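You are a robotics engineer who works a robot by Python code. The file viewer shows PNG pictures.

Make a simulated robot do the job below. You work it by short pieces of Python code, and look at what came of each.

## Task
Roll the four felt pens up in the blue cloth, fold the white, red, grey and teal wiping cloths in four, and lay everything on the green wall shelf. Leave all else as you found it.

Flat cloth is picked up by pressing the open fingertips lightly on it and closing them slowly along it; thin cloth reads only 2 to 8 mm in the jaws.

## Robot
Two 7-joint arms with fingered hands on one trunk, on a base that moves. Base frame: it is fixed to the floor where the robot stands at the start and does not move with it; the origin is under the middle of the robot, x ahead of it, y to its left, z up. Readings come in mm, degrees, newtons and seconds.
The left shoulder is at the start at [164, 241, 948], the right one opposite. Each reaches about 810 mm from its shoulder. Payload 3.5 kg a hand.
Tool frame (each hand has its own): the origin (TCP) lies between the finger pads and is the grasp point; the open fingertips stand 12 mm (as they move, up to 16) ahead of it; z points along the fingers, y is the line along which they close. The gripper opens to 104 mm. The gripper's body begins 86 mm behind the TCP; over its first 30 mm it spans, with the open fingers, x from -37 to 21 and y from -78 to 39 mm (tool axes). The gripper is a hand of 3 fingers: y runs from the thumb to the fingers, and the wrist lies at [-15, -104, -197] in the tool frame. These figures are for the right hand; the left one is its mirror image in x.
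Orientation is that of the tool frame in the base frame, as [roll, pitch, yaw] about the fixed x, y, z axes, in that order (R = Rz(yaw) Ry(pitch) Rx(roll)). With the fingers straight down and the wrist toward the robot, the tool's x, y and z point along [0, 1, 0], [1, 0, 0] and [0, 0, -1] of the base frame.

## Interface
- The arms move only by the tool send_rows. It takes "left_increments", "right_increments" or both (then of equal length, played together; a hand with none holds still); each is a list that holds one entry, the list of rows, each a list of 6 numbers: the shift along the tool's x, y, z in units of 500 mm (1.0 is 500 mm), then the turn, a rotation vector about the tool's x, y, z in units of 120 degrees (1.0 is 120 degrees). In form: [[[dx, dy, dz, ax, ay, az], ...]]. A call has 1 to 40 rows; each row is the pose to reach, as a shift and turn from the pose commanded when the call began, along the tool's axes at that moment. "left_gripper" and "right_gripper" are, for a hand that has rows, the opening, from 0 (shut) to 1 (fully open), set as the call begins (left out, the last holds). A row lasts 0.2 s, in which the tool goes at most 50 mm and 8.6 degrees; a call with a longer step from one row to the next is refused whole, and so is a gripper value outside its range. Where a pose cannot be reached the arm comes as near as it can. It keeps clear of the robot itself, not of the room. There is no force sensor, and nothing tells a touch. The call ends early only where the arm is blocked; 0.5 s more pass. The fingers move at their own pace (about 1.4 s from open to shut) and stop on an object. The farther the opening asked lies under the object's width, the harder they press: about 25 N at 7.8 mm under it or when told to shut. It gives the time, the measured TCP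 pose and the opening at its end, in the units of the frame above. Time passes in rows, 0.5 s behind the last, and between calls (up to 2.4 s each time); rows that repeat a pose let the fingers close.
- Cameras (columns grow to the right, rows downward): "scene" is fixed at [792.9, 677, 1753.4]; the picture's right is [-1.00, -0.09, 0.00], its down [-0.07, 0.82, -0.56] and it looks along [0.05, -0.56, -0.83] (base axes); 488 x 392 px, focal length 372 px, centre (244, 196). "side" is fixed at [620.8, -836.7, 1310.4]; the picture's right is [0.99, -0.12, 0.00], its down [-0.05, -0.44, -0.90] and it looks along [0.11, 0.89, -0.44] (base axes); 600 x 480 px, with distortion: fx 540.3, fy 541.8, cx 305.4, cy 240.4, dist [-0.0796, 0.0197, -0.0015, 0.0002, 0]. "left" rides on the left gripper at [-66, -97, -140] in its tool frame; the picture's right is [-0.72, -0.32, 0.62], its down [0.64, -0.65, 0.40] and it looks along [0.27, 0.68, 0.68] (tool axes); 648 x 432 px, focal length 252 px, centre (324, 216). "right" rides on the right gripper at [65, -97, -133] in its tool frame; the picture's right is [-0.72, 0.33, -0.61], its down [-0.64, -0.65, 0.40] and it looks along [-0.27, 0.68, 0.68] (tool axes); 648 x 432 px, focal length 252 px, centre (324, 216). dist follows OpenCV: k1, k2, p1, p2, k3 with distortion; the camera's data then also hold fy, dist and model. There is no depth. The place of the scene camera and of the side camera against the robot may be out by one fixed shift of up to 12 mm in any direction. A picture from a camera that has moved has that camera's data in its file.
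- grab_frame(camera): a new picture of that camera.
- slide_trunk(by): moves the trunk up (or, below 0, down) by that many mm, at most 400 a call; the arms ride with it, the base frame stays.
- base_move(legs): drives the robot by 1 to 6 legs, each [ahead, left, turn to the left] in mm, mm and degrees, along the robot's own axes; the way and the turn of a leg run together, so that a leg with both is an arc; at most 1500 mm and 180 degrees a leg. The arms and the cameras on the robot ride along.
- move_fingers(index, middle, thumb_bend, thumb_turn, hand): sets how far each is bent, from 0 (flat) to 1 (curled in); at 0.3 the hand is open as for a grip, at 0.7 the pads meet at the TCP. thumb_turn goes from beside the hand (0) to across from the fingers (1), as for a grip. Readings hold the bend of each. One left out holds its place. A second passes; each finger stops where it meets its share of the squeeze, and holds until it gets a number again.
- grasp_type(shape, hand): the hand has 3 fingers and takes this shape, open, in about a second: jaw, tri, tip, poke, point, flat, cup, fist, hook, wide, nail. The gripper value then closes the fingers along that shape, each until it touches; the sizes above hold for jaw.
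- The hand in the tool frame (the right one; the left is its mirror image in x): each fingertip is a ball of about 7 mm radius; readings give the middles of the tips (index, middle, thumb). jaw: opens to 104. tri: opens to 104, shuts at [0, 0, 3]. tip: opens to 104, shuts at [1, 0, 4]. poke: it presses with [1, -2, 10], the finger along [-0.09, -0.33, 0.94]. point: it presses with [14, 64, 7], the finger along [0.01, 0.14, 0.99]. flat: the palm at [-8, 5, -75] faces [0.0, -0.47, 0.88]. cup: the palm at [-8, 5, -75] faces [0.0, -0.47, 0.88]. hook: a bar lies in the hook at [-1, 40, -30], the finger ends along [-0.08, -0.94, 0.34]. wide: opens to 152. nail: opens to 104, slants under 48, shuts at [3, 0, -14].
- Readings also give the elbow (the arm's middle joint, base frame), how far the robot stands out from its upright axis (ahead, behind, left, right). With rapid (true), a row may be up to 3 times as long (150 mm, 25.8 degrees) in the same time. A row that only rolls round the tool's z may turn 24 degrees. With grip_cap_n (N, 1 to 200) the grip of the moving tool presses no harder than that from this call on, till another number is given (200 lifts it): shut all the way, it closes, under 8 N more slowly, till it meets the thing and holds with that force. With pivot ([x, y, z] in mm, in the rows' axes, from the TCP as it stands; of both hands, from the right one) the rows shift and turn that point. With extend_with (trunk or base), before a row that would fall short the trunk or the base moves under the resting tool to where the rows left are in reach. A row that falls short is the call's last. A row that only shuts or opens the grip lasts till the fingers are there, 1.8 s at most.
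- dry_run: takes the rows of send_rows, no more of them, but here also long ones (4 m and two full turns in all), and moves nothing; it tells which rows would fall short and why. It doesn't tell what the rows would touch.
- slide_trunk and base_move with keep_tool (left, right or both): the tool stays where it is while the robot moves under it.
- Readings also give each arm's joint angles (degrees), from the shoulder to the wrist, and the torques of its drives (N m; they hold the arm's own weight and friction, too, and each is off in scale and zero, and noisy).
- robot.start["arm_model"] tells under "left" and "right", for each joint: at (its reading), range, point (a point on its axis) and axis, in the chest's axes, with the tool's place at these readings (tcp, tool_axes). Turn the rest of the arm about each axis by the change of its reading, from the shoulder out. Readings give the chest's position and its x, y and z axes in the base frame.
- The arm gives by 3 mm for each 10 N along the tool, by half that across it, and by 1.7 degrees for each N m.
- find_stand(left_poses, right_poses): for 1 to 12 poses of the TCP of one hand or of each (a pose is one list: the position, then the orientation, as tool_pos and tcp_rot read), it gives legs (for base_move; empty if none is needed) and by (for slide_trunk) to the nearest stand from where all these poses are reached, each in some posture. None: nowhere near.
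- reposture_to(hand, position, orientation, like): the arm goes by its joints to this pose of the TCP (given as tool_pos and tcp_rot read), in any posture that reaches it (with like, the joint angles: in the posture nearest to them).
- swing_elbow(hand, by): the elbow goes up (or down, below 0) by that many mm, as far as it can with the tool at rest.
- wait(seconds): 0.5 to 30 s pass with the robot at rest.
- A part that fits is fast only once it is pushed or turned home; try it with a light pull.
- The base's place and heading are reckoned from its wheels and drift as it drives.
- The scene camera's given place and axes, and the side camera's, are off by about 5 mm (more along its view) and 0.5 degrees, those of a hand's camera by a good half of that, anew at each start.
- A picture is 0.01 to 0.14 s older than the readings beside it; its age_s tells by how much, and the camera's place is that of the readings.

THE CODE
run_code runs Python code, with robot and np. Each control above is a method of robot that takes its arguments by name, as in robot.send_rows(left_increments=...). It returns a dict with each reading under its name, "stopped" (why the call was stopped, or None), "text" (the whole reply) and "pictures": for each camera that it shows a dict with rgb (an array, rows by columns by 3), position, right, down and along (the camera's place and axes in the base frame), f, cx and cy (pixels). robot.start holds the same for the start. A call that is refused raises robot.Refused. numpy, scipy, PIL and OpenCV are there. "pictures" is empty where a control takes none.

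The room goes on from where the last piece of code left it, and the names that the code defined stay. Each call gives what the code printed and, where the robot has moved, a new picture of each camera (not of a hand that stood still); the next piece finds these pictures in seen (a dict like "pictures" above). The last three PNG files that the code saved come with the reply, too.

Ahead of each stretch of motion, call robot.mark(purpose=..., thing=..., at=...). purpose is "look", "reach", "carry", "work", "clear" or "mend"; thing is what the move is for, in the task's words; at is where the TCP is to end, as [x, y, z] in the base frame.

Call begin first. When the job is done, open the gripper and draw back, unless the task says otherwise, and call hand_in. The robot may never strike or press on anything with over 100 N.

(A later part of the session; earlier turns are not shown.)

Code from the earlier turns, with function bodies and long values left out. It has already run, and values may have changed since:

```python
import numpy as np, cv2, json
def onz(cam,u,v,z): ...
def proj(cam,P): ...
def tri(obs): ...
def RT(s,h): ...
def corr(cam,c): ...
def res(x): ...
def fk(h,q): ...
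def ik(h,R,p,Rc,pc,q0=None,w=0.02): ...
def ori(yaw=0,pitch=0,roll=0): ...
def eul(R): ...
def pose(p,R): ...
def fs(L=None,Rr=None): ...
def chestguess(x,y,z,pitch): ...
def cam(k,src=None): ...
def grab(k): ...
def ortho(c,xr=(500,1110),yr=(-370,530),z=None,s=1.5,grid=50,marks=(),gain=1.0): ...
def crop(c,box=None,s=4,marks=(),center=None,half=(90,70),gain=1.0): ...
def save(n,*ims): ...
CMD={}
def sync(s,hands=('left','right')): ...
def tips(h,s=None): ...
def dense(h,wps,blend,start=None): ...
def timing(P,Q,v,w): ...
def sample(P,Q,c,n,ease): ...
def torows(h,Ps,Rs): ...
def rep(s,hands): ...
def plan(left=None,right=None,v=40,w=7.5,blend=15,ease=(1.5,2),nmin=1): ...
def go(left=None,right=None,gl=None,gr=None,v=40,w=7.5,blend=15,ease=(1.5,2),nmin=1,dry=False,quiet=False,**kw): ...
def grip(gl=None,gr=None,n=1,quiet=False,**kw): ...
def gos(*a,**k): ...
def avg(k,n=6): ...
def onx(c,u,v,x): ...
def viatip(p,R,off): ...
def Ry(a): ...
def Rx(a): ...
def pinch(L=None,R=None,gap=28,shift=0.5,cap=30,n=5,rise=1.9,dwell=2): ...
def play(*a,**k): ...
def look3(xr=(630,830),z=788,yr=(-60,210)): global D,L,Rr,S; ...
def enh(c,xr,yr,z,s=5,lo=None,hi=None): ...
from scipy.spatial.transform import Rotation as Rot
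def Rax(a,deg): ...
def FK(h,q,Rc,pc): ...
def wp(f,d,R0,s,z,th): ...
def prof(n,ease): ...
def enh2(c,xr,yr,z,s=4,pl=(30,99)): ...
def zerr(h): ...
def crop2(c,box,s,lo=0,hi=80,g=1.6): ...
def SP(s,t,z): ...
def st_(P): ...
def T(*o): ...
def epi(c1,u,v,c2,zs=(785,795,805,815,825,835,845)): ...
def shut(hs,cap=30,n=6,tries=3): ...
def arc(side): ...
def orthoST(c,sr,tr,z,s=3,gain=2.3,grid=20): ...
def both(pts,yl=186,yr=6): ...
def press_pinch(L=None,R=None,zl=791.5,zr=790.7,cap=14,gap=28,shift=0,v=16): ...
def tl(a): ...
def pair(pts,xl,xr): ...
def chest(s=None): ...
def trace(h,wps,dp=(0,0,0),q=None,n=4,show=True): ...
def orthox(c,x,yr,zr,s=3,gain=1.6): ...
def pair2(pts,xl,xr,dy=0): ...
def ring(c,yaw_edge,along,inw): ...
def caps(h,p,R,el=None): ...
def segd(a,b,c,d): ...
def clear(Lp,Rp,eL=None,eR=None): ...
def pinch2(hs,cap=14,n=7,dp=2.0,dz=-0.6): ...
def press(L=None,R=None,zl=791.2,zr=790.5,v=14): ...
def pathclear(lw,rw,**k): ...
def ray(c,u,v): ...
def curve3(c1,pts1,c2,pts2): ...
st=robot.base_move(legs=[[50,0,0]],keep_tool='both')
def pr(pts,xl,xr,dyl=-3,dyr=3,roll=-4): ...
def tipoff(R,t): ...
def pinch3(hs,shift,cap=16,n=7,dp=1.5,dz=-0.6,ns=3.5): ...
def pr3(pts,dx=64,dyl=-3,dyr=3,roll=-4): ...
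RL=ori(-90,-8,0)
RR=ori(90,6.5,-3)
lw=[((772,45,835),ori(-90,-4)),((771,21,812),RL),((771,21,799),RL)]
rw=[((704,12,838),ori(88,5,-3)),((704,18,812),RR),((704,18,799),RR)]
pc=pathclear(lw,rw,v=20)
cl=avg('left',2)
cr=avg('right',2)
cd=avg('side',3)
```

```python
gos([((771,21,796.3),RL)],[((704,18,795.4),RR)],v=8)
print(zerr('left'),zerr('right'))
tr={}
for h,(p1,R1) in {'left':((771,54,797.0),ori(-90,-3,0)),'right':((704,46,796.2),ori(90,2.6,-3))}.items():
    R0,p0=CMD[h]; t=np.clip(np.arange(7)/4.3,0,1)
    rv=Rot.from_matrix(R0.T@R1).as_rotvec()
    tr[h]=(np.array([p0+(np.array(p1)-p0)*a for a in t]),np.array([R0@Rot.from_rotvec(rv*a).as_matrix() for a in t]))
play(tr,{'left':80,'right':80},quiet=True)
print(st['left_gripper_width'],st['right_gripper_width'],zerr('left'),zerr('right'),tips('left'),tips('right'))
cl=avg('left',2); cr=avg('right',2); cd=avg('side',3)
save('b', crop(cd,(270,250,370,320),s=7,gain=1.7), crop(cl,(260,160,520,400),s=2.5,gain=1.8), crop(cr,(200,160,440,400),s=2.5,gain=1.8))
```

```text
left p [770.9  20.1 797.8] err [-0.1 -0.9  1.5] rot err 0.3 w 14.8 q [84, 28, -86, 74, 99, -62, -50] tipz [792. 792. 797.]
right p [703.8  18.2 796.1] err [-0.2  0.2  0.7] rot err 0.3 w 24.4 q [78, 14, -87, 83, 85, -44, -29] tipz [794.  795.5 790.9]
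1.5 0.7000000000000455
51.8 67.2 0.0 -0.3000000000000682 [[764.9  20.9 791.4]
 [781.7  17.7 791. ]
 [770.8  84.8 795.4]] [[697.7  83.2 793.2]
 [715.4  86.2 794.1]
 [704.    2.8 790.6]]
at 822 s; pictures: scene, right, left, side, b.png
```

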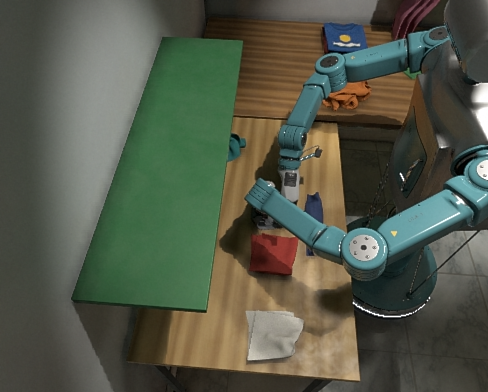

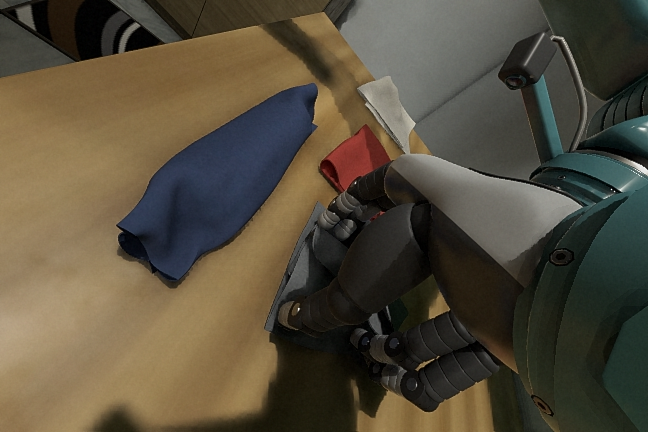

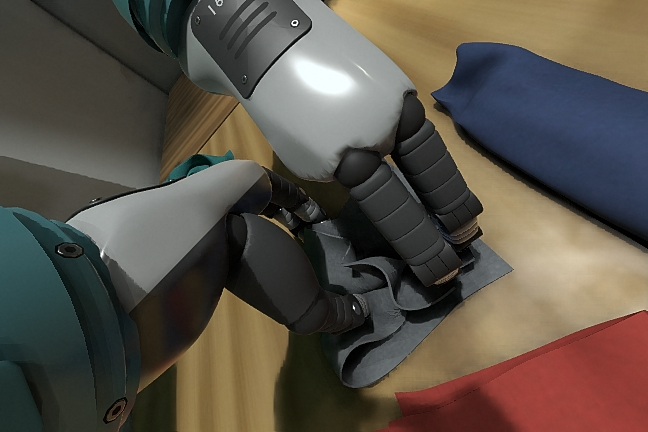

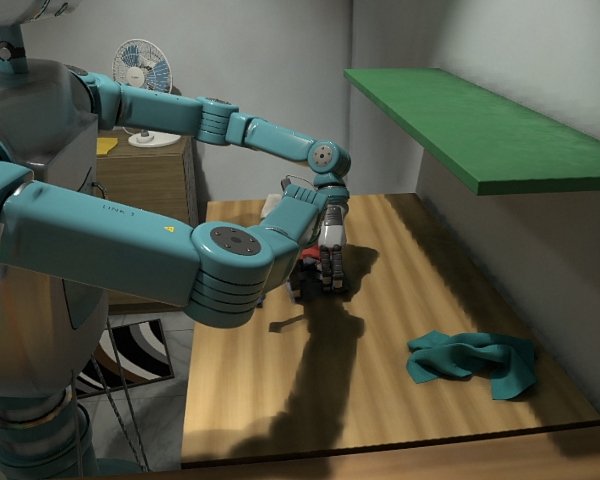

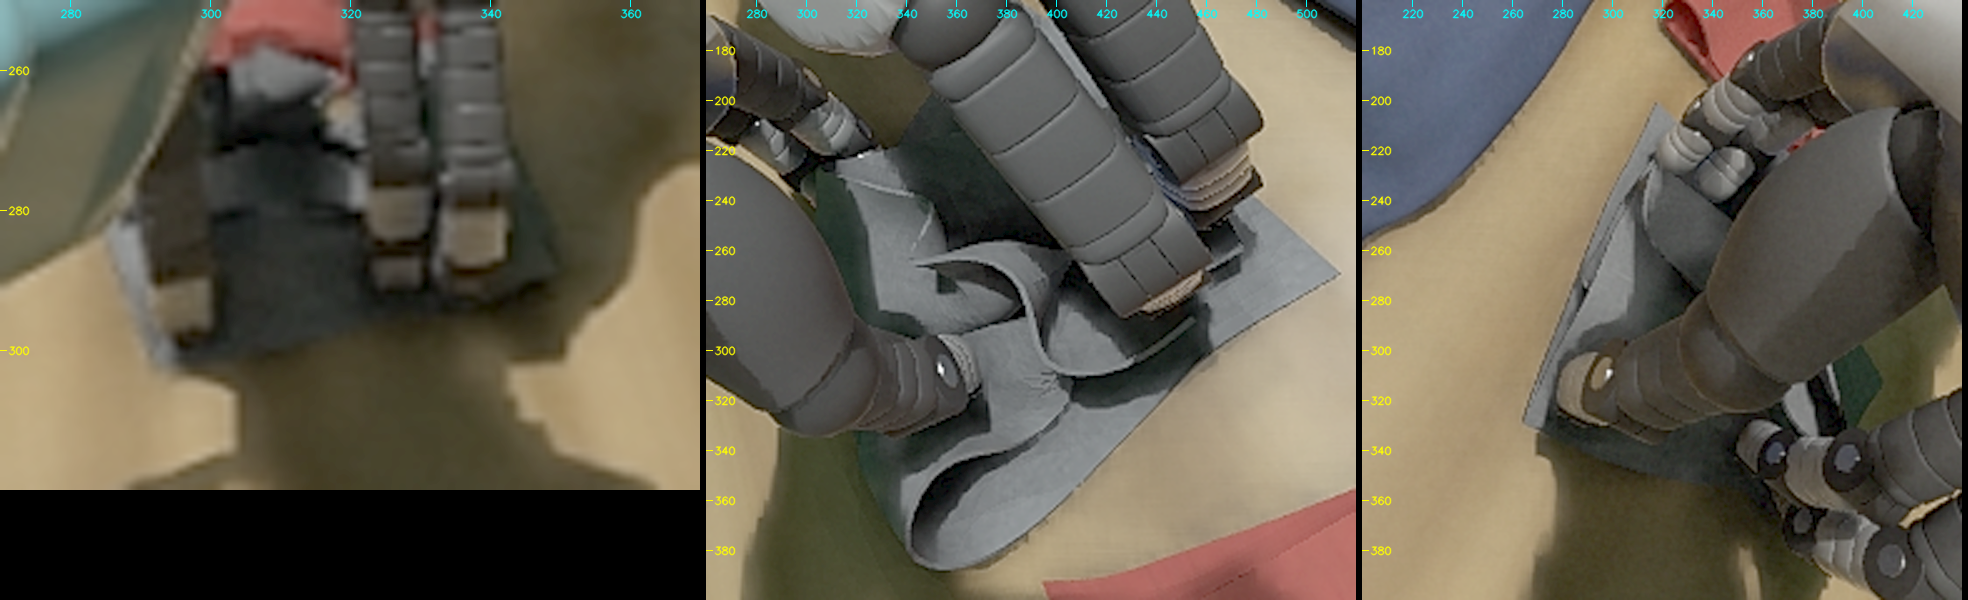

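```python
lw=[((771,54,830),ori(-90,-2)),((778,85,862),ori(-80,3))]
rw=[((704,46,830),ori(90,2,-4)),((700,-15,858),ori(80,3,-4))]
pc=pathclear(lw,rw,v=25); print(pc); assert pc[0]>=8
gos(lw[:1],rw[:1],gl=52,gr=67,v=20)
gos(lw[1:],rw[1:],gl=40,gr=40,v=25)
cl=avg('left',3); cr=avg('right',3); cs=avg('scene',6); cd=avg('side',4)
save('a', ortho(cl,(650,830),(-50,140),z=790,s=4,grid=20,gain=1.8), ortho(cr,(650,830),(-50,140),z=790,s=4,grid=20,gain=1.8))
save('b', crop(cd,(270,250,370,320),s=7,gain=1.7), crop(cl,center=(745,50,790),half=(90,80),s=3.5,gain=1.8), crop(cr,center=(745,50,790),half=(90,80),s=3.5,gain=1.8))
```

```text
(17, 'back', 'back', 0)
left p [771.2  54.3 830.2] err [0.2 0.3 0.2] rot err 0.4 w 52.4 q [84, 35, -80, 78, 104, -64, -55] tipz [825.  825.2 828.7]
right p [704.2  45.9 830.4] err [ 0.2 -0.1  0.4] rot err 0.1 w 68.0 q [85, 7, -88, 81, 83, -49, -21] tipz [827.4 828.3 826.1]
left p [778.3  84.8 862. ] err [ 0.3 -0.2  0. ] rot err 0.3 w 40.9 q [84, 44, -78, 84, 107, -60, -49] tipz [860.2 858.6 857.3]
right p [700.  -15.  858.5] err [0.  0.  0.5] rot err 0.3 w 40.0 q [87, 21, -87, 99, 74, -49, -3] tipz [855.7 856.8 853.7]
at 824 s; pictures: scene, right, left, side, a.png, b.png
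```

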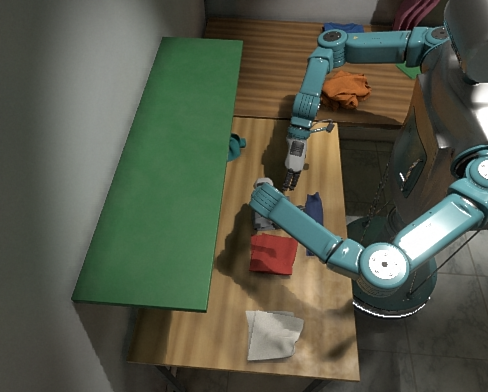

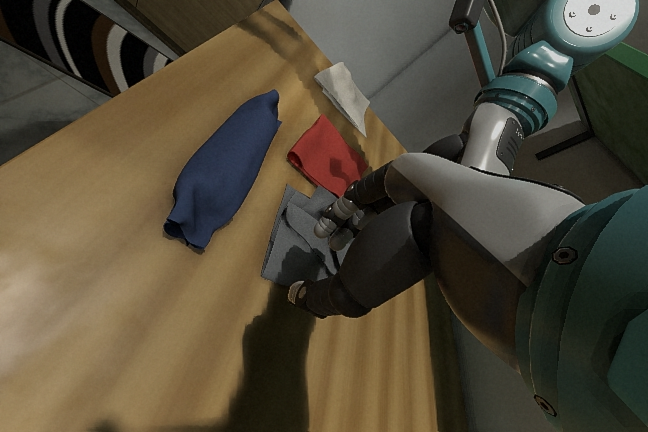

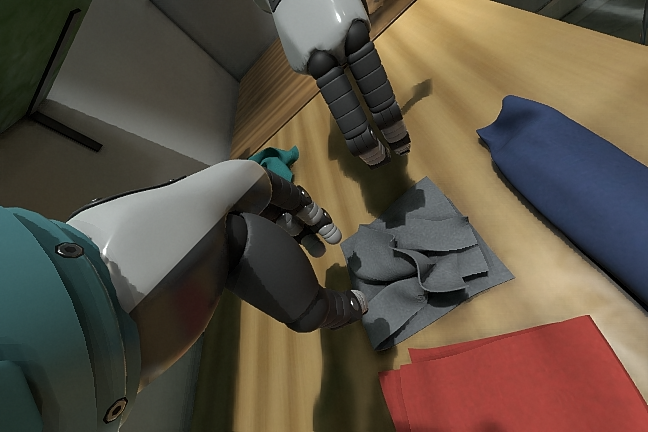

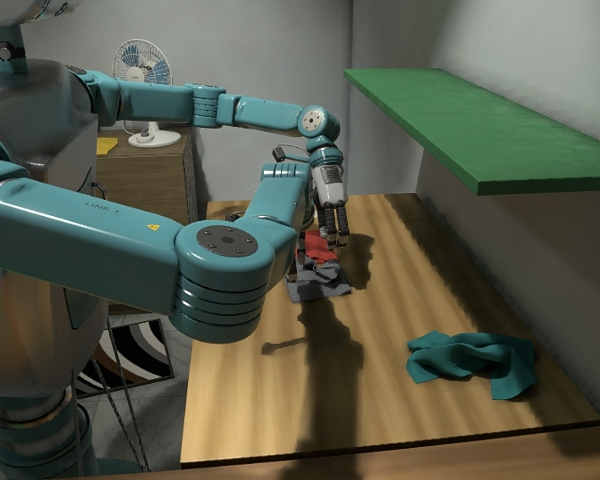

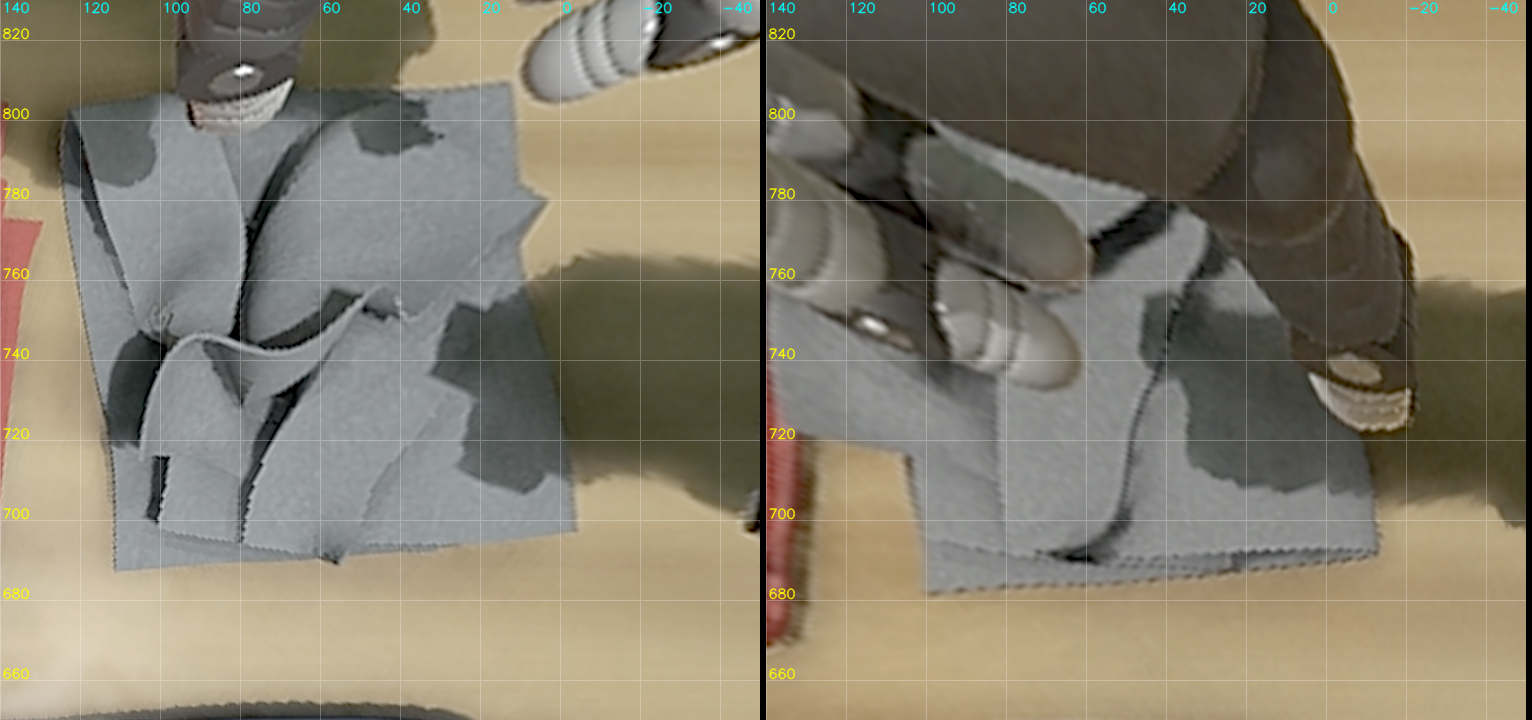

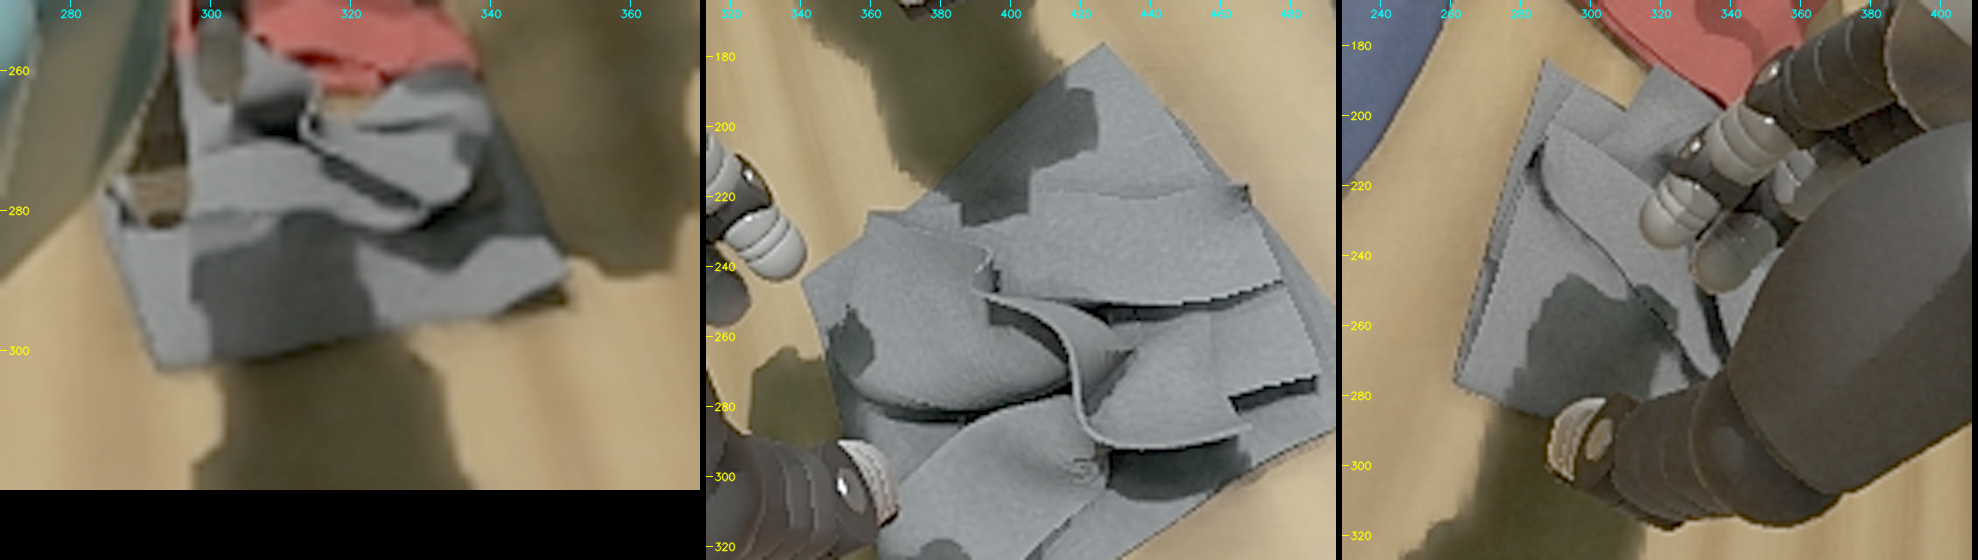

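```python
cd=avg('side',10); cl=avg('left',5); cr=avg('right',5)
T((cl,360,224),(cd,329,280)); T((cl,390,247),(cd,313,268)); T((cl,468,216),(cd,286,276),(cr,284,216)); T((cl,468,286),(cr,317,191))
save('b', crop(cd,(280,255,360,310),s=12,gain=1.8))
save('a', crop(cl,(330,190,440,300),s=7,gain=1.9), crop(cr,(270,180,370,290),s=7,gain=2.0))
```

```text
[769.   19.3 809.4] s,t,z [ 720.8 -267.4  809.4] [2.1, 2.1]
[746.5  60.9 813.9] s,t,z [ 715.3 -220.4  813.9] [4.1, 4.1]
[689.7  57.2 796.7] s,t,z [ 661.3 -202.8  796.7] [1.8, 3.6, 3.9]
[714.5 108.7 802.7] s,t,z [ 703.4 -164.2  802.7] [0.4, 0.4]
at 824 s; pictures: b.png, a.png
```

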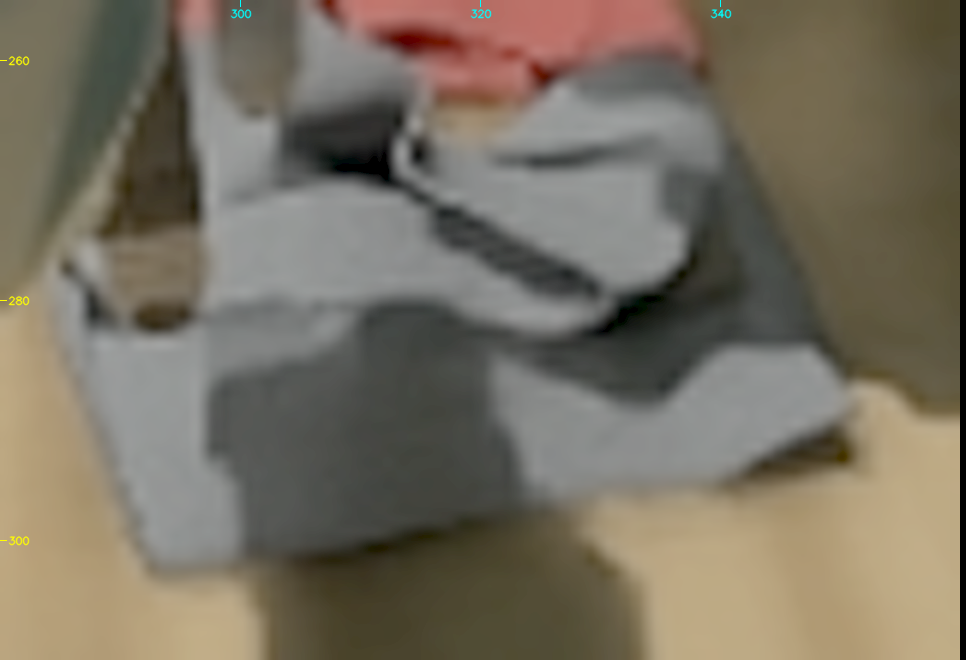

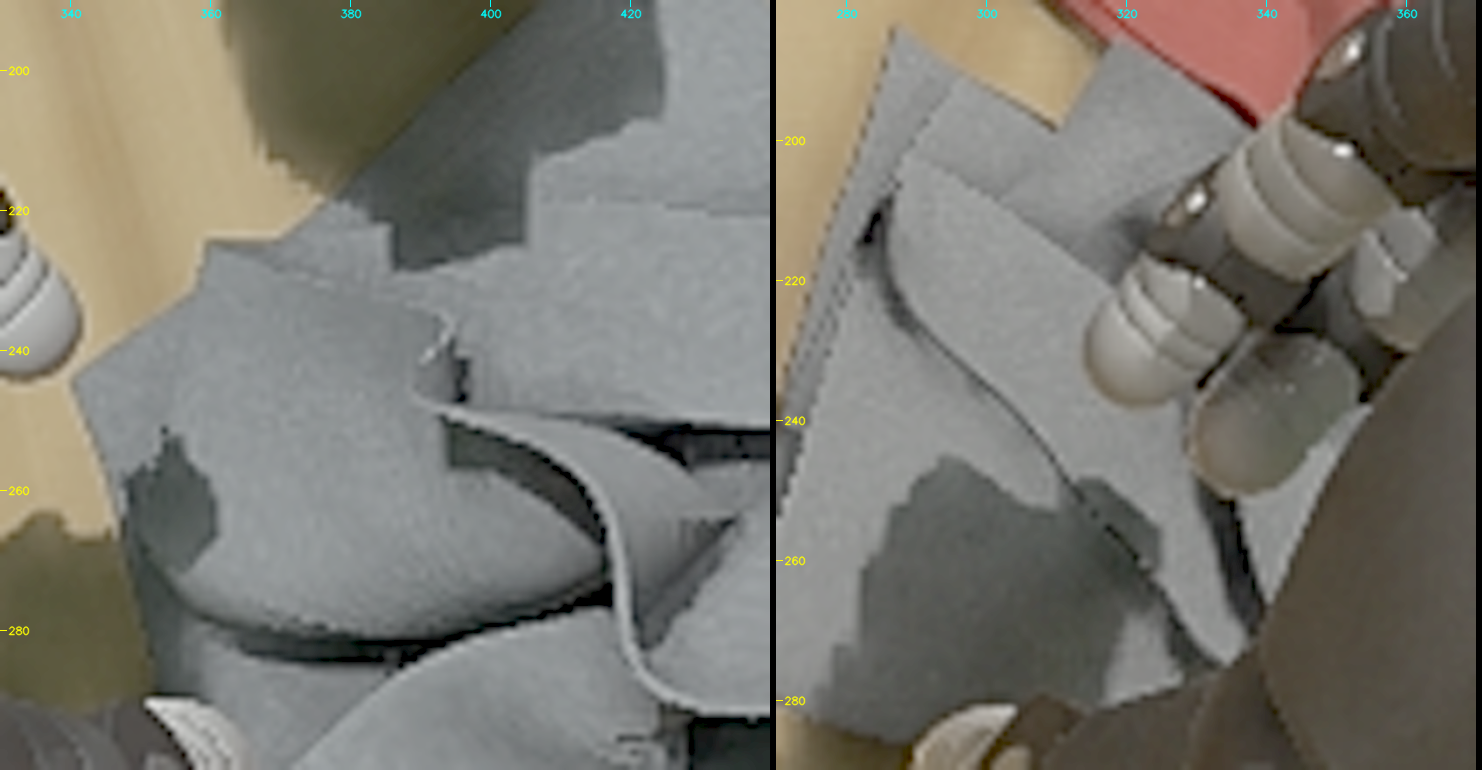

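```python
RL=ori(-90,-25,0); RR=ori(90,22,-6)
fo=tipoff(RL,[2.5,37,3.8]); to=tipoff(RR,[0,-17.5,3.3]); print(fo,to)
def Lf(x,y,z,R=RL): return (np.array([x,y,z])-tipoff(R,[2.5,37,3.8]),R)
pR=np.array([701,10,790.2])-to
lw=[((775,55,858),ori(-88,-12)),Lf(768,-6,820),Lf(768,-6,801)]
rw=[((700,12,835),ori(86,14,-6)),(pR+[0,0,12],RR),(pR,RR)]
sw=[Lf(768,30,799.5),Lf(770,62,803),Lf(776,92,812),Lf(782,118,826)]
print(pathclear(lw,rw,v=20), [clear(w,(pR,RR)) for w in sw])
trace('left',lw+sw); trace('right',rw);
```

```text
[  2.5 -31.9 -19.1] [  0.3 -15.   -9.6]
(14, 'back', 'flange', 6) [(19, 'back', 'back'), (22, 'back', 'back'), (30, 'back', 'back'), (45, 'back', 'back')]
left [765.5  25.9 839.1] q [ 91.  21. -87.  76.  88. -77. -36.] err 0.0 margin 38 elbow [ 598.  249. 1082.] wrist [ 780.   37. 1062.]
left [765.5  25.9 820.1] q [ 89.  21. -87.  75.  86. -76. -37.] err 0.0 margin 39 elbow [ 597.  247. 1069.] wrist [ 780.   37. 1043.]
left [765.5  61.9 818.6] q [ 88.  26. -86.  78.  87. -76. -39.] err 0.0 margin 39 elbow [ 588.  274. 1069.] wrist [ 780.   73. 1041.]
left [767.5  93.9 822.1] q [ 88.  30. -86.  79.  88. -77. -42.] err 0.0 margin 38 elbow [ 579.  296. 1072.] wrist [ 782.  105. 1045.]
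left [773.5 123.9 831.1] q [ 89.  34. -86.  79.  90. -77. -46.] err 0.0 margin 38 elbow [ 572.  311. 1078.] wrist [ 788.  135. 1054.]
left [779.5 149.9 845.1] q [ 91.  36. -86.  78.  92. -79. -50.] err 0.0 margin 36 elbow [ 567.  323. 1088.] wrist [ 794.  161. 1068.]
right [700.7  25.  811.8] q [ 59.  17. -65.  89.  80. -45. -42.] err 0.0 margin 40 elbow [ 537. -376.  940.] wrist [ 695. -146.  956.]
right [700.7  25.  799.8] q [ 58.  16. -65.  87.  80. -44. -44.] err 0.0 margin 39 elbow [ 533. -374.  934.] wrist [ 695. -146.  944.]
at 824 s; pictures: none, as the robot has not moved
```

```python
robot.mark(purpose='mend',thing='grey cloth, flap turned back',at=[765,26,820])
gos(lw,rw,gl=60,gr=20,v=20,blend=6)
print(zerr('left'),zerr('right'),tips('left'),tips('right'))
cl=avg('left',2); cr=avg('right',2); cd=avg('side',3)
save('b', crop(cd,(270,250,370,320),s=7,gain=1.7), crop(cl,(240,160,500,400),s=2.5,gain=1.8), crop(cr,(200,160,440,400),s=2.5,gain=1.8))
```

```text
left p [765.5  25.7 819.9] err [ 0.  -0.2 -0.2] rot err 0.3 w 59.1 q [91, 20, -92, 75, 90, -73, -37] tipz [800.8 800.8 832.9]
right p [701.   25.1 800.3] err [0.3 0.1 0.5] rot err 0.2 w 20.4 q [71, 20, -84, 87, 93, -30, -43] tipz [802.9 804.2 791.1]
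-0.180845275145316 0.5014392887059103 [[759.7  -6.4 800.8]
 [776.2  -6.9 800.8]
 [765.6  61.7 832.9]] [[695.4  42.5 802.9]
 [712.1  41.5 804.2]
 [700.8  10.1 791.1]]
at 826 s; pictures: scene, right, left, side, b.png
```

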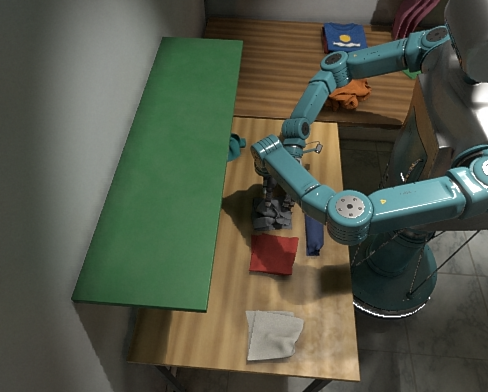

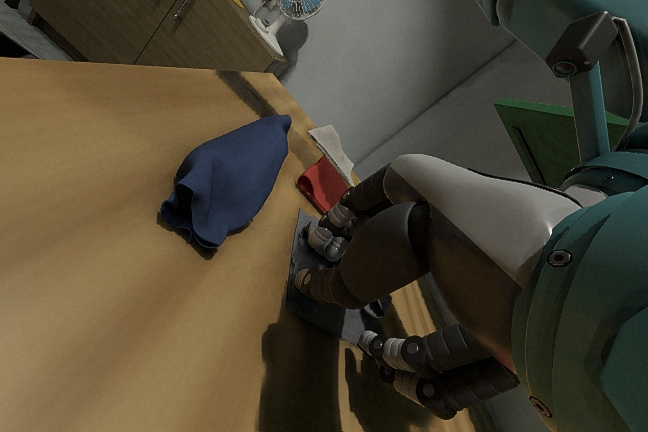

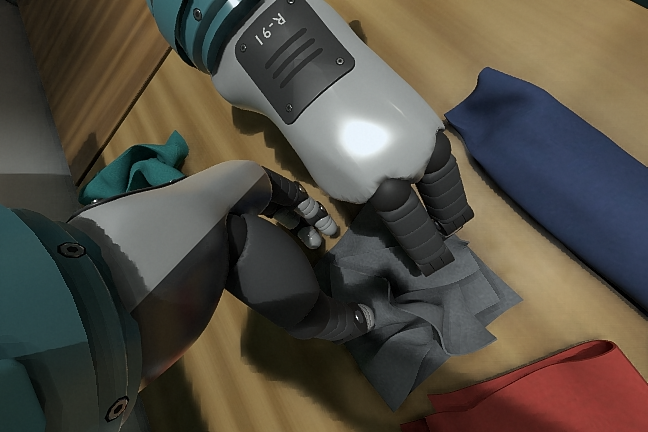

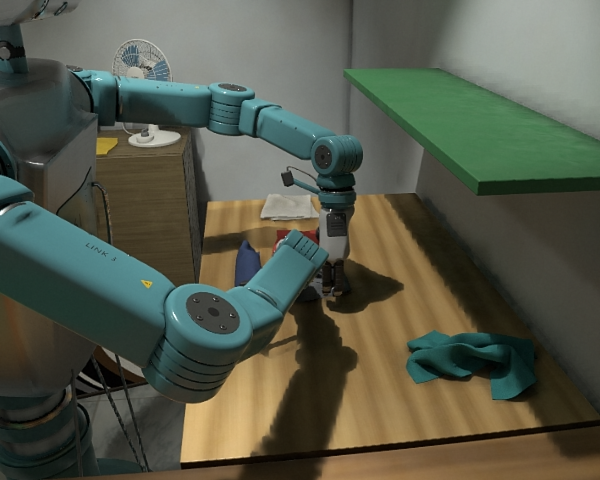

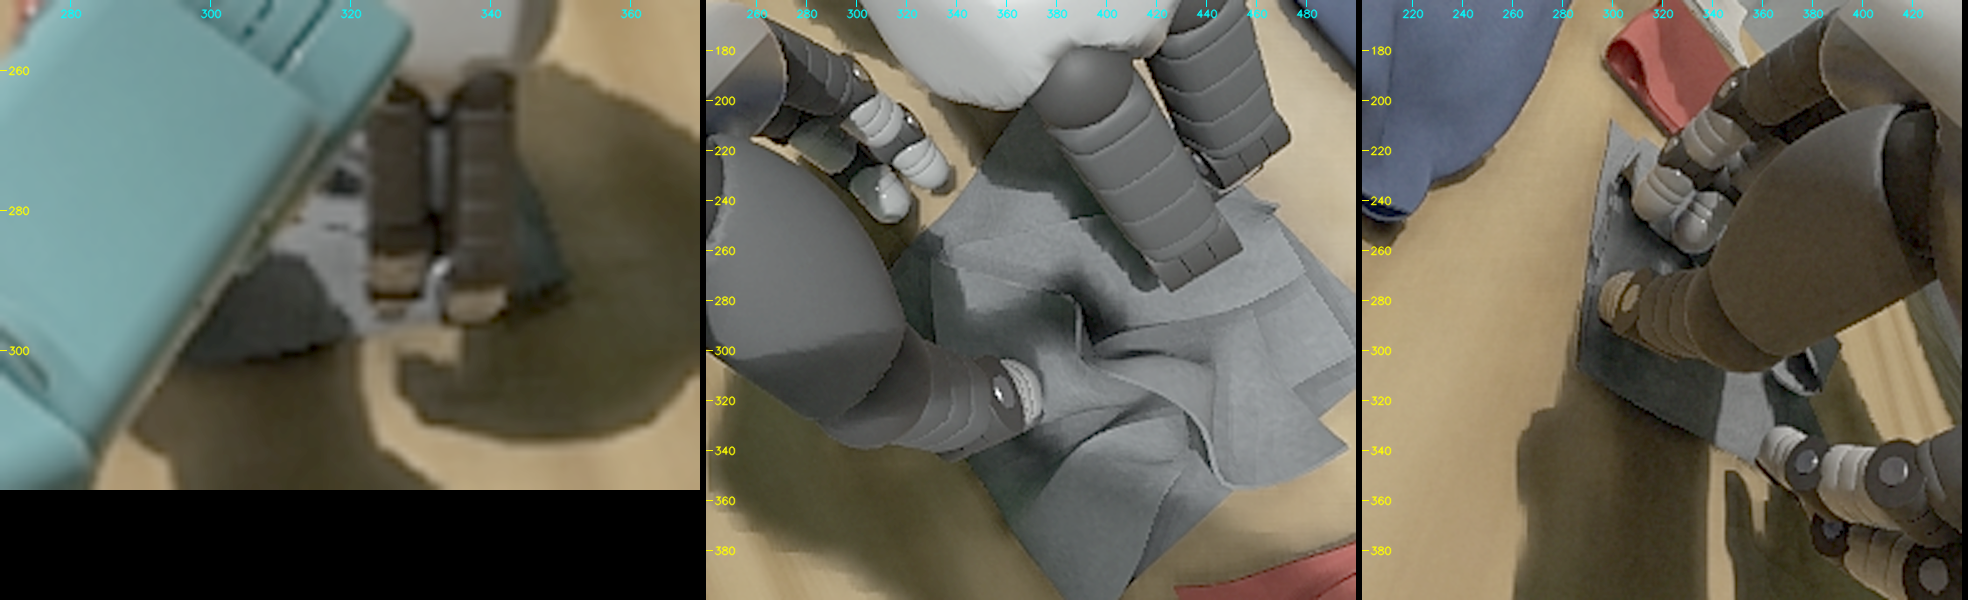

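```python
sw=[Lf(766,8,797),Lf(766,34,796),Lf(768,62,802),Lf(775,92,812),Lf(781,116,826)]
gos(sw[:1],[(pR+[0,0,-1],RR)],v=8)
gos(sw[1:],None,v=14,blend=8)
print(zerr('left'),zerr('right'),tips('left'),tips('right'))
cl=avg('left',3); cr=avg('right',2); cd=avg('side',3); cs=avg('scene',5)
save('a', ortho(cl,(650,830),(-50,150),z=790,s=4,grid=20,gain=1.8), ortho(cs,(650,830),(-50,150),z=790,s=4,grid=20,gain=1.8))
save('b', crop(cd,(270,240,370,320),s=6,gain=1.7), crop(cl,center=(745,70,790),half=(110,90),s=3,gain=1.8), crop(cr,(200,160,440,400),s=2.2,gain=1.8))
```

```text
left p [763.4  39.6 816. ] err [-0.1 -0.3 -0.1] rot err 0.2 w 59.1 q [92, 23, -93, 77, 90, -72, -37] tipz [796.9 797.  828.9]
right p [701.1  24.9 799.9] err [ 0.4 -0.1  1.1] rot err 0.2 w 21.0 q [71, 20, -84, 87, 93, -30, -43] tipz [802.5 803.8 790.7]
left p [779.  148.1 845.2] err [0.5 0.2 0.1] rot err 0.2 w 59.4 q [94, 36, -91, 78, 95, -76, -50] tipz [826.1 826.2 858.1]
0.11915472485486589 1.3014392887060922 [[773.3 115.9 826.1]
 [789.8 115.5 826.2]
 [779.  184.1 858.1]] [[695.2  42.5 802.7]
 [711.9  41.5 804. ]
 [701.3   8.8 790.7]]
at 829 s; pictures: scene, left, side, a.png, b.png
```

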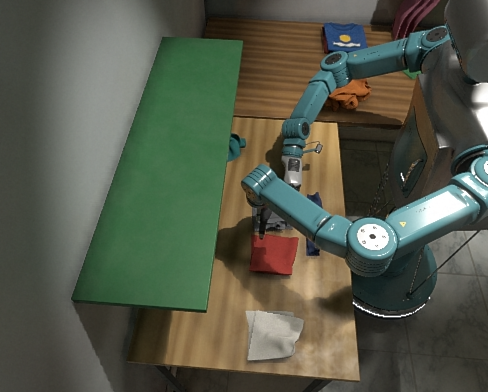

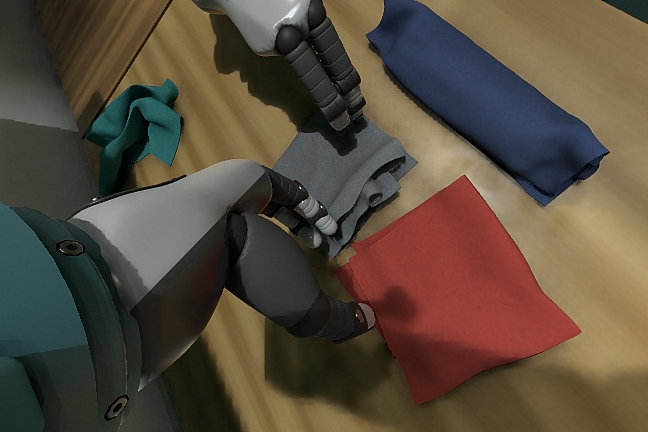

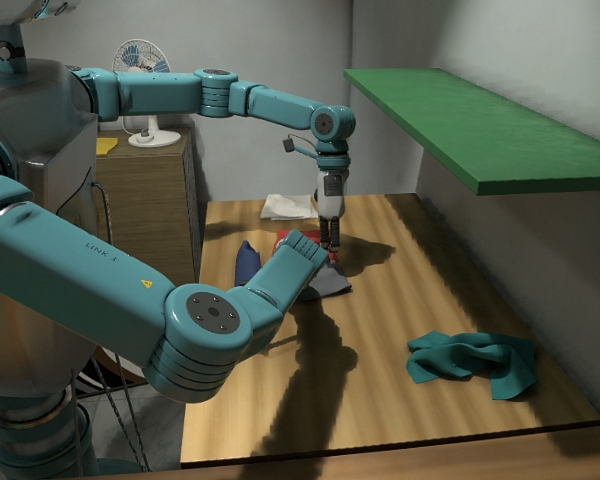

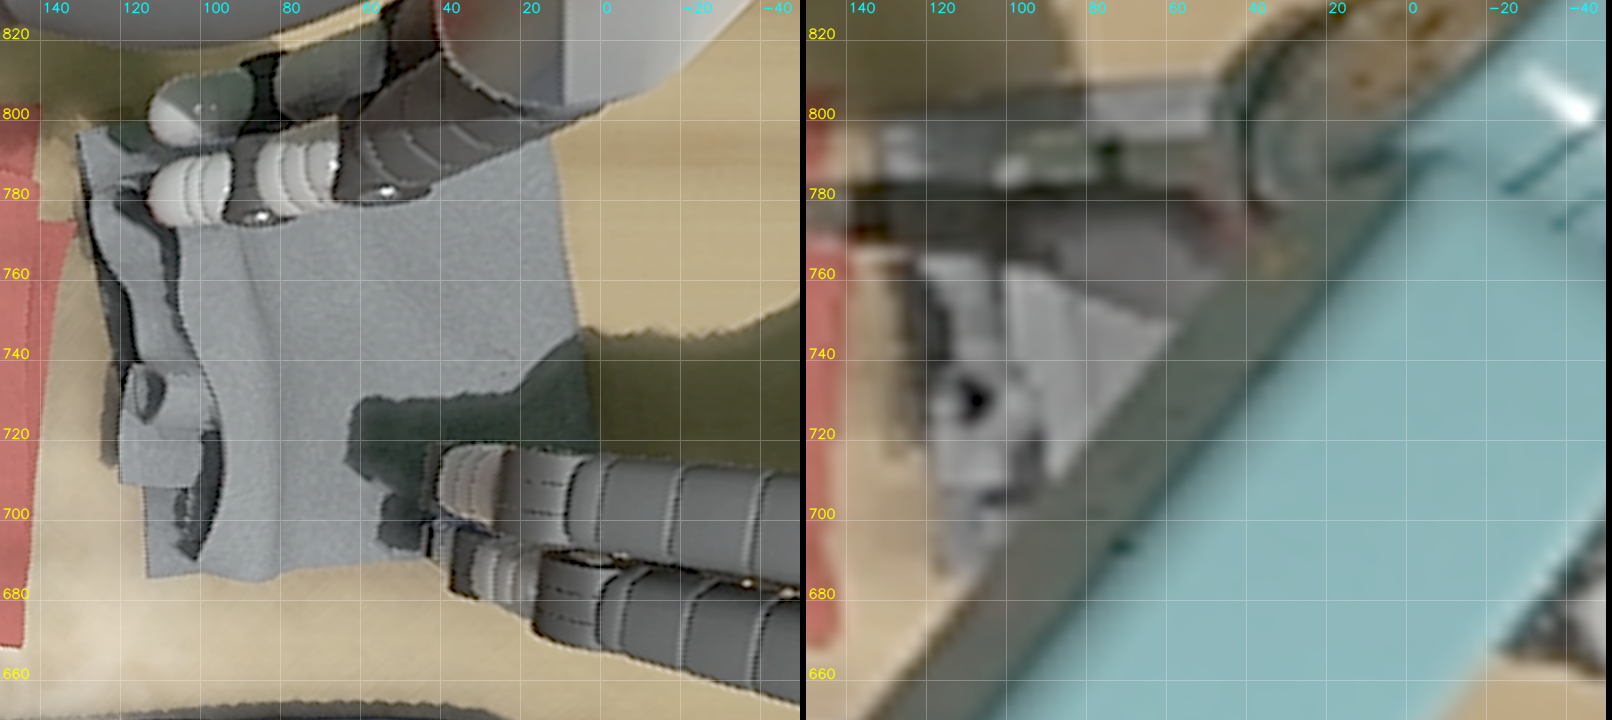

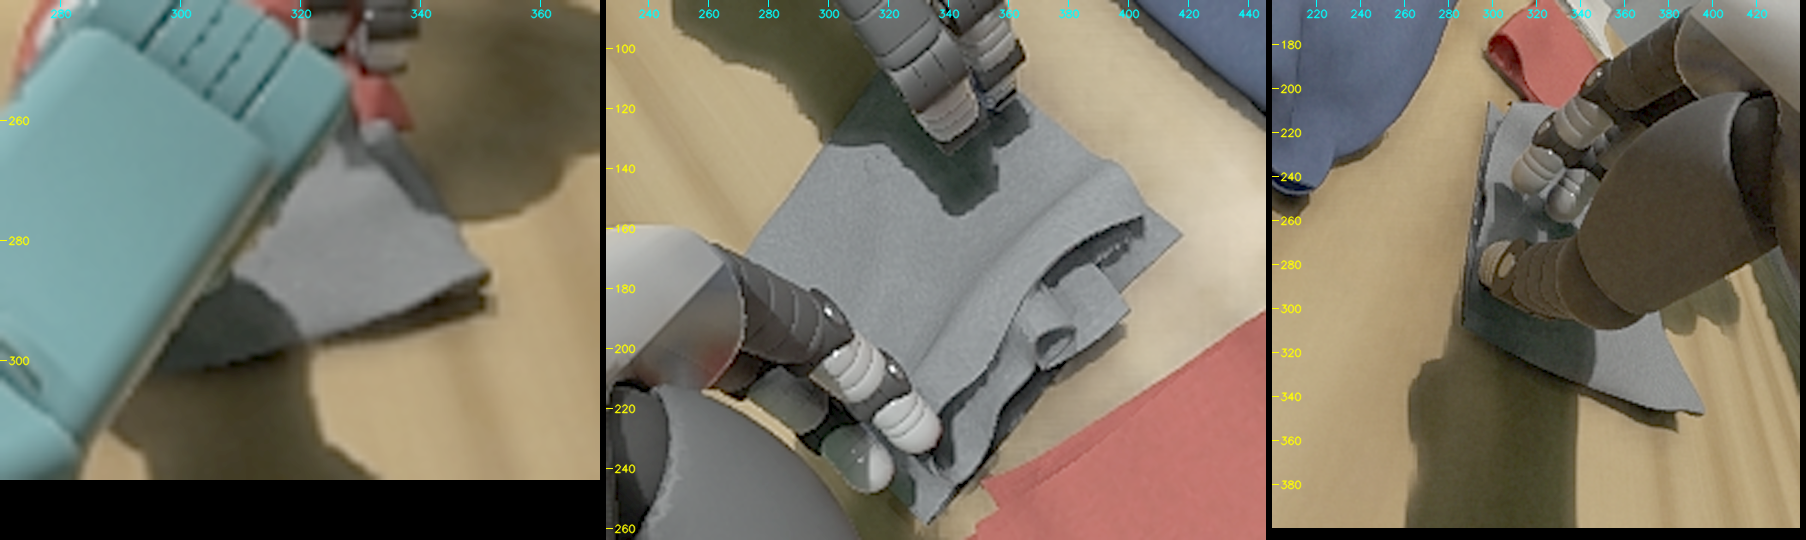

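```python
cd=avg('side',10); cl=avg('left',5)
save('a', ortho(cd,(820,1090),(-320,-70),z=784,s=3,grid=20,gain=1.6), ortho(cl,(820,1090),(-320,-70),z=784,s=3,grid=20,gain=1.9))
save('b', crop(cd,(395,320,550,410),s=7,gain=1.5), crop(cl,(70,65,200,215),s=4.5,gain=2.0))
```

```text
at 829 s; pictures: a.png, b.png
```

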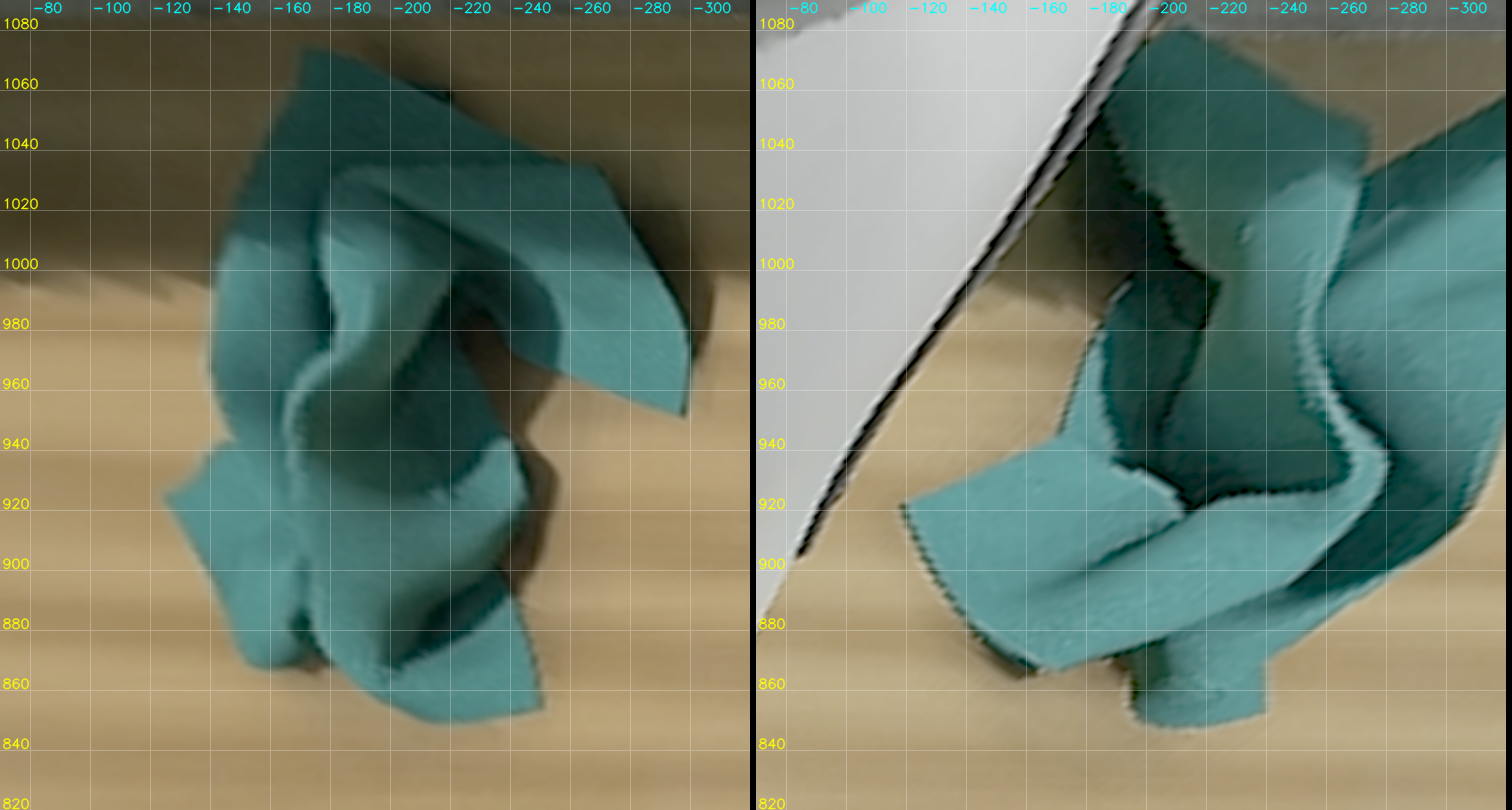

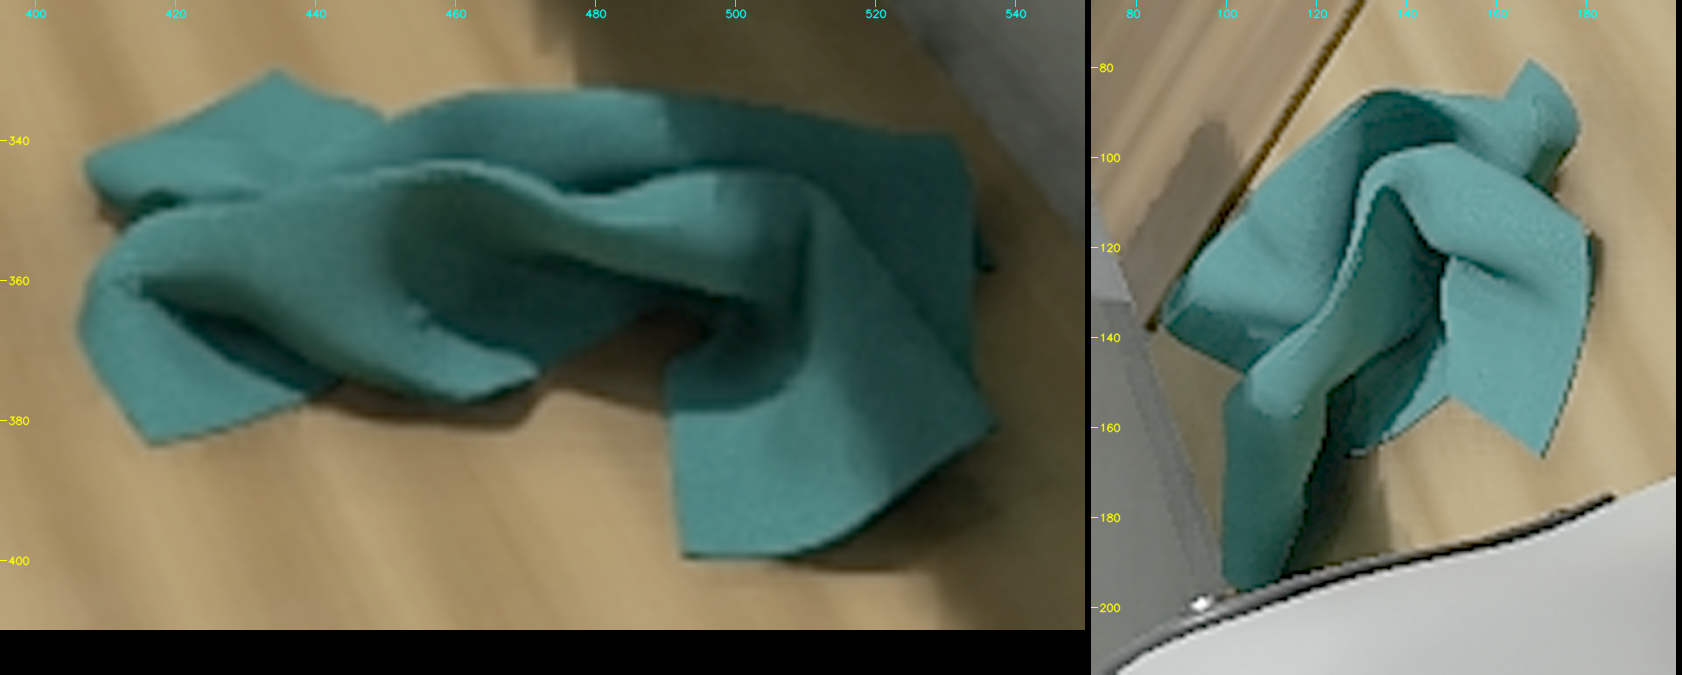

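```python
print(T((cl,170,167),(cd,434.5,330)), T((cl,167,78),(cd,416.5,384)))
pA=np.array([919,-152,793.]); RA=ori(-67,.8)
for yaw in (15,5,-10,-25):
    for pitch in (15,25,35):
        R=ori(yaw,pitch); p=np.array([861,-231,789.])-tipoff(R,[0,-14,3.3])
        print(yaw,pitch,p.round(),clear((pA,RA),(p,R)))
print(st['robot x, y, heading'], st['chest position'])
trace('left',[(pA,RA),(pA,RA)],dp=(60,-20,0));trace('left',[(pA,RA),(pA,RA)],dp=(80,-20,0));
```

```text
[ 924.1 -120.9  782.2] s,t,z [ 812.7 -455.   782.2] [0.1, 0.1]
[ 854.5 -245.8  781.2] s,t,z [ 701.8 -545.1  781.2] [0.3, 0.3]
[ 924.1 -120.9  782.2] [ 854.5 -245.8  781.2]
15 15 [ 873. -228.  796.] (3, 'f2', 'f2')
15 25 [ 872. -228.  798.] (14, 'f2', 'f2')
15 35 [ 870. -229.  800.] (25, 'back', 'f2')
5 15 [ 874. -230.  796.] (8, 'f2', 'f2')
5 25 [ 872. -230.  798.] (17, 'f2', 'f2')
5 35 [ 871. -230.  800.] (27, 'back', 'f2')
-10 15 [ 873. -233.  796.] (17, 'back', 'back')
-10 25 [ 872. -233.  798.] (24, 'f2', 'f2')
-10 35 [ 870. -233.  800.] (31, 'back', 'f2')
-25 15 [ 872. -236.  796.] (16, 'cam', 'cam')
-25 25 [ 871. -236.  798.] (32, 'back', 'back')
-25 35 [ 870. -235.  800.] (37, 'back', 'f2')
[220.6, -70.9, -0.0] [290.1, -72.4, 1134.3]
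left [ 919. -152.  793.] q [ 81.  -6. -70.  31.  85. -52. -41.] err 0.1 margin 17 elbow [ 652.   91. 1035.] wrist [891. -47. 989.]
left [ 919. -152.  793.] q [ 78.   1. -72.  46.  80. -52. -31.] err 0.0 margin 24 elbow [ 672.  124. 1021.] wrist [891. -47. 989.]
at 829 s; pictures: none, as the robot has not moved
```

```python
robot.mark(purpose='reach',thing='teal cloth, two near corners',at=[855,-68,835])
lw=[((785,140,858),ori(-88,-12)),((790,50,856),ori(-80,6)),((790,-50,835),ori(-70,15))]
rw=[((700,22,835),ori(85,20,-4)),((715,-90,848),ori(50,22)),((740,-205,840),ori(12,25))]
pc=pathclear(lw,rw,v=35); print(pc); assert pc[0]>=10
trace('left',lw); trace('right',rw)
gos(lw,rw,gl=26,gr=15,v=35,w=8)
st=robot.base_move(legs=[[65,-18,0]]); sync(st)
print(st['stopped'], st['robot x, y, heading'], st['left_tool_pos'], st['right_tool_pos'])
cl=avg('left',3); cr=avg('right',3); cd=avg('side',4)
save('a', ortho(cl,(820,1000),(-300,-90),z=782,s=3.6,grid=20,gain=1.9), ortho(cr,(820,1000),(-300,-90),z=782,s=3.6,grid=20,gain=1.9))
```

```text
(43, 'back', 'back', 0)
left [790.  50. 856.] q [ 72.  35. -59.  80.  95. -67. -48.] err 0.0 margin 48 elbow [ 546.  321. 1016.] wrist [ 783.  175. 1041.]
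left [790. -50. 835.] q [ 64.  27. -57.  85.  80. -52. -31.] err 0.0 margin 50 elbow [542. 281. 972.] wrist [752.  98. 999.]
right [715. -90. 848.] q [ 50.  36. -58. 118.  35. -48.  21.] err 0.0 margin 26 elbow [ 483. -471.  939.] wrist [ 617. -231.  992.]
right [ 740. -205.  840.] q [ 28.  34. -41. 128.  -2. -66.  45.] err 0.0 margin 16 elbow [ 406. -468.  889.] wrist [ 569. -257.  975.]
left p [790.1 -50.7 835.2] err [ 0.1 -0.7  0.2] rot err 0.1 w 24.9 q [80, 32, -83, 85, 96, -36, -30] tipz [836.5 836.2 826.5]
right p [ 740.4 -205.   840. ] err [0.4 0.  0. ] rot err 0.3 w 15.1 q [40, 43, -55, 128, -3, -66, 60] tipz [842.2 843.1 831.3]
None [286.5, -94.0, -0.5] [856.7, -69.5, 834.8] [806.9, -223.9, 839.5]
at 833 s; pictures: scene, right, left, side, a.png
```

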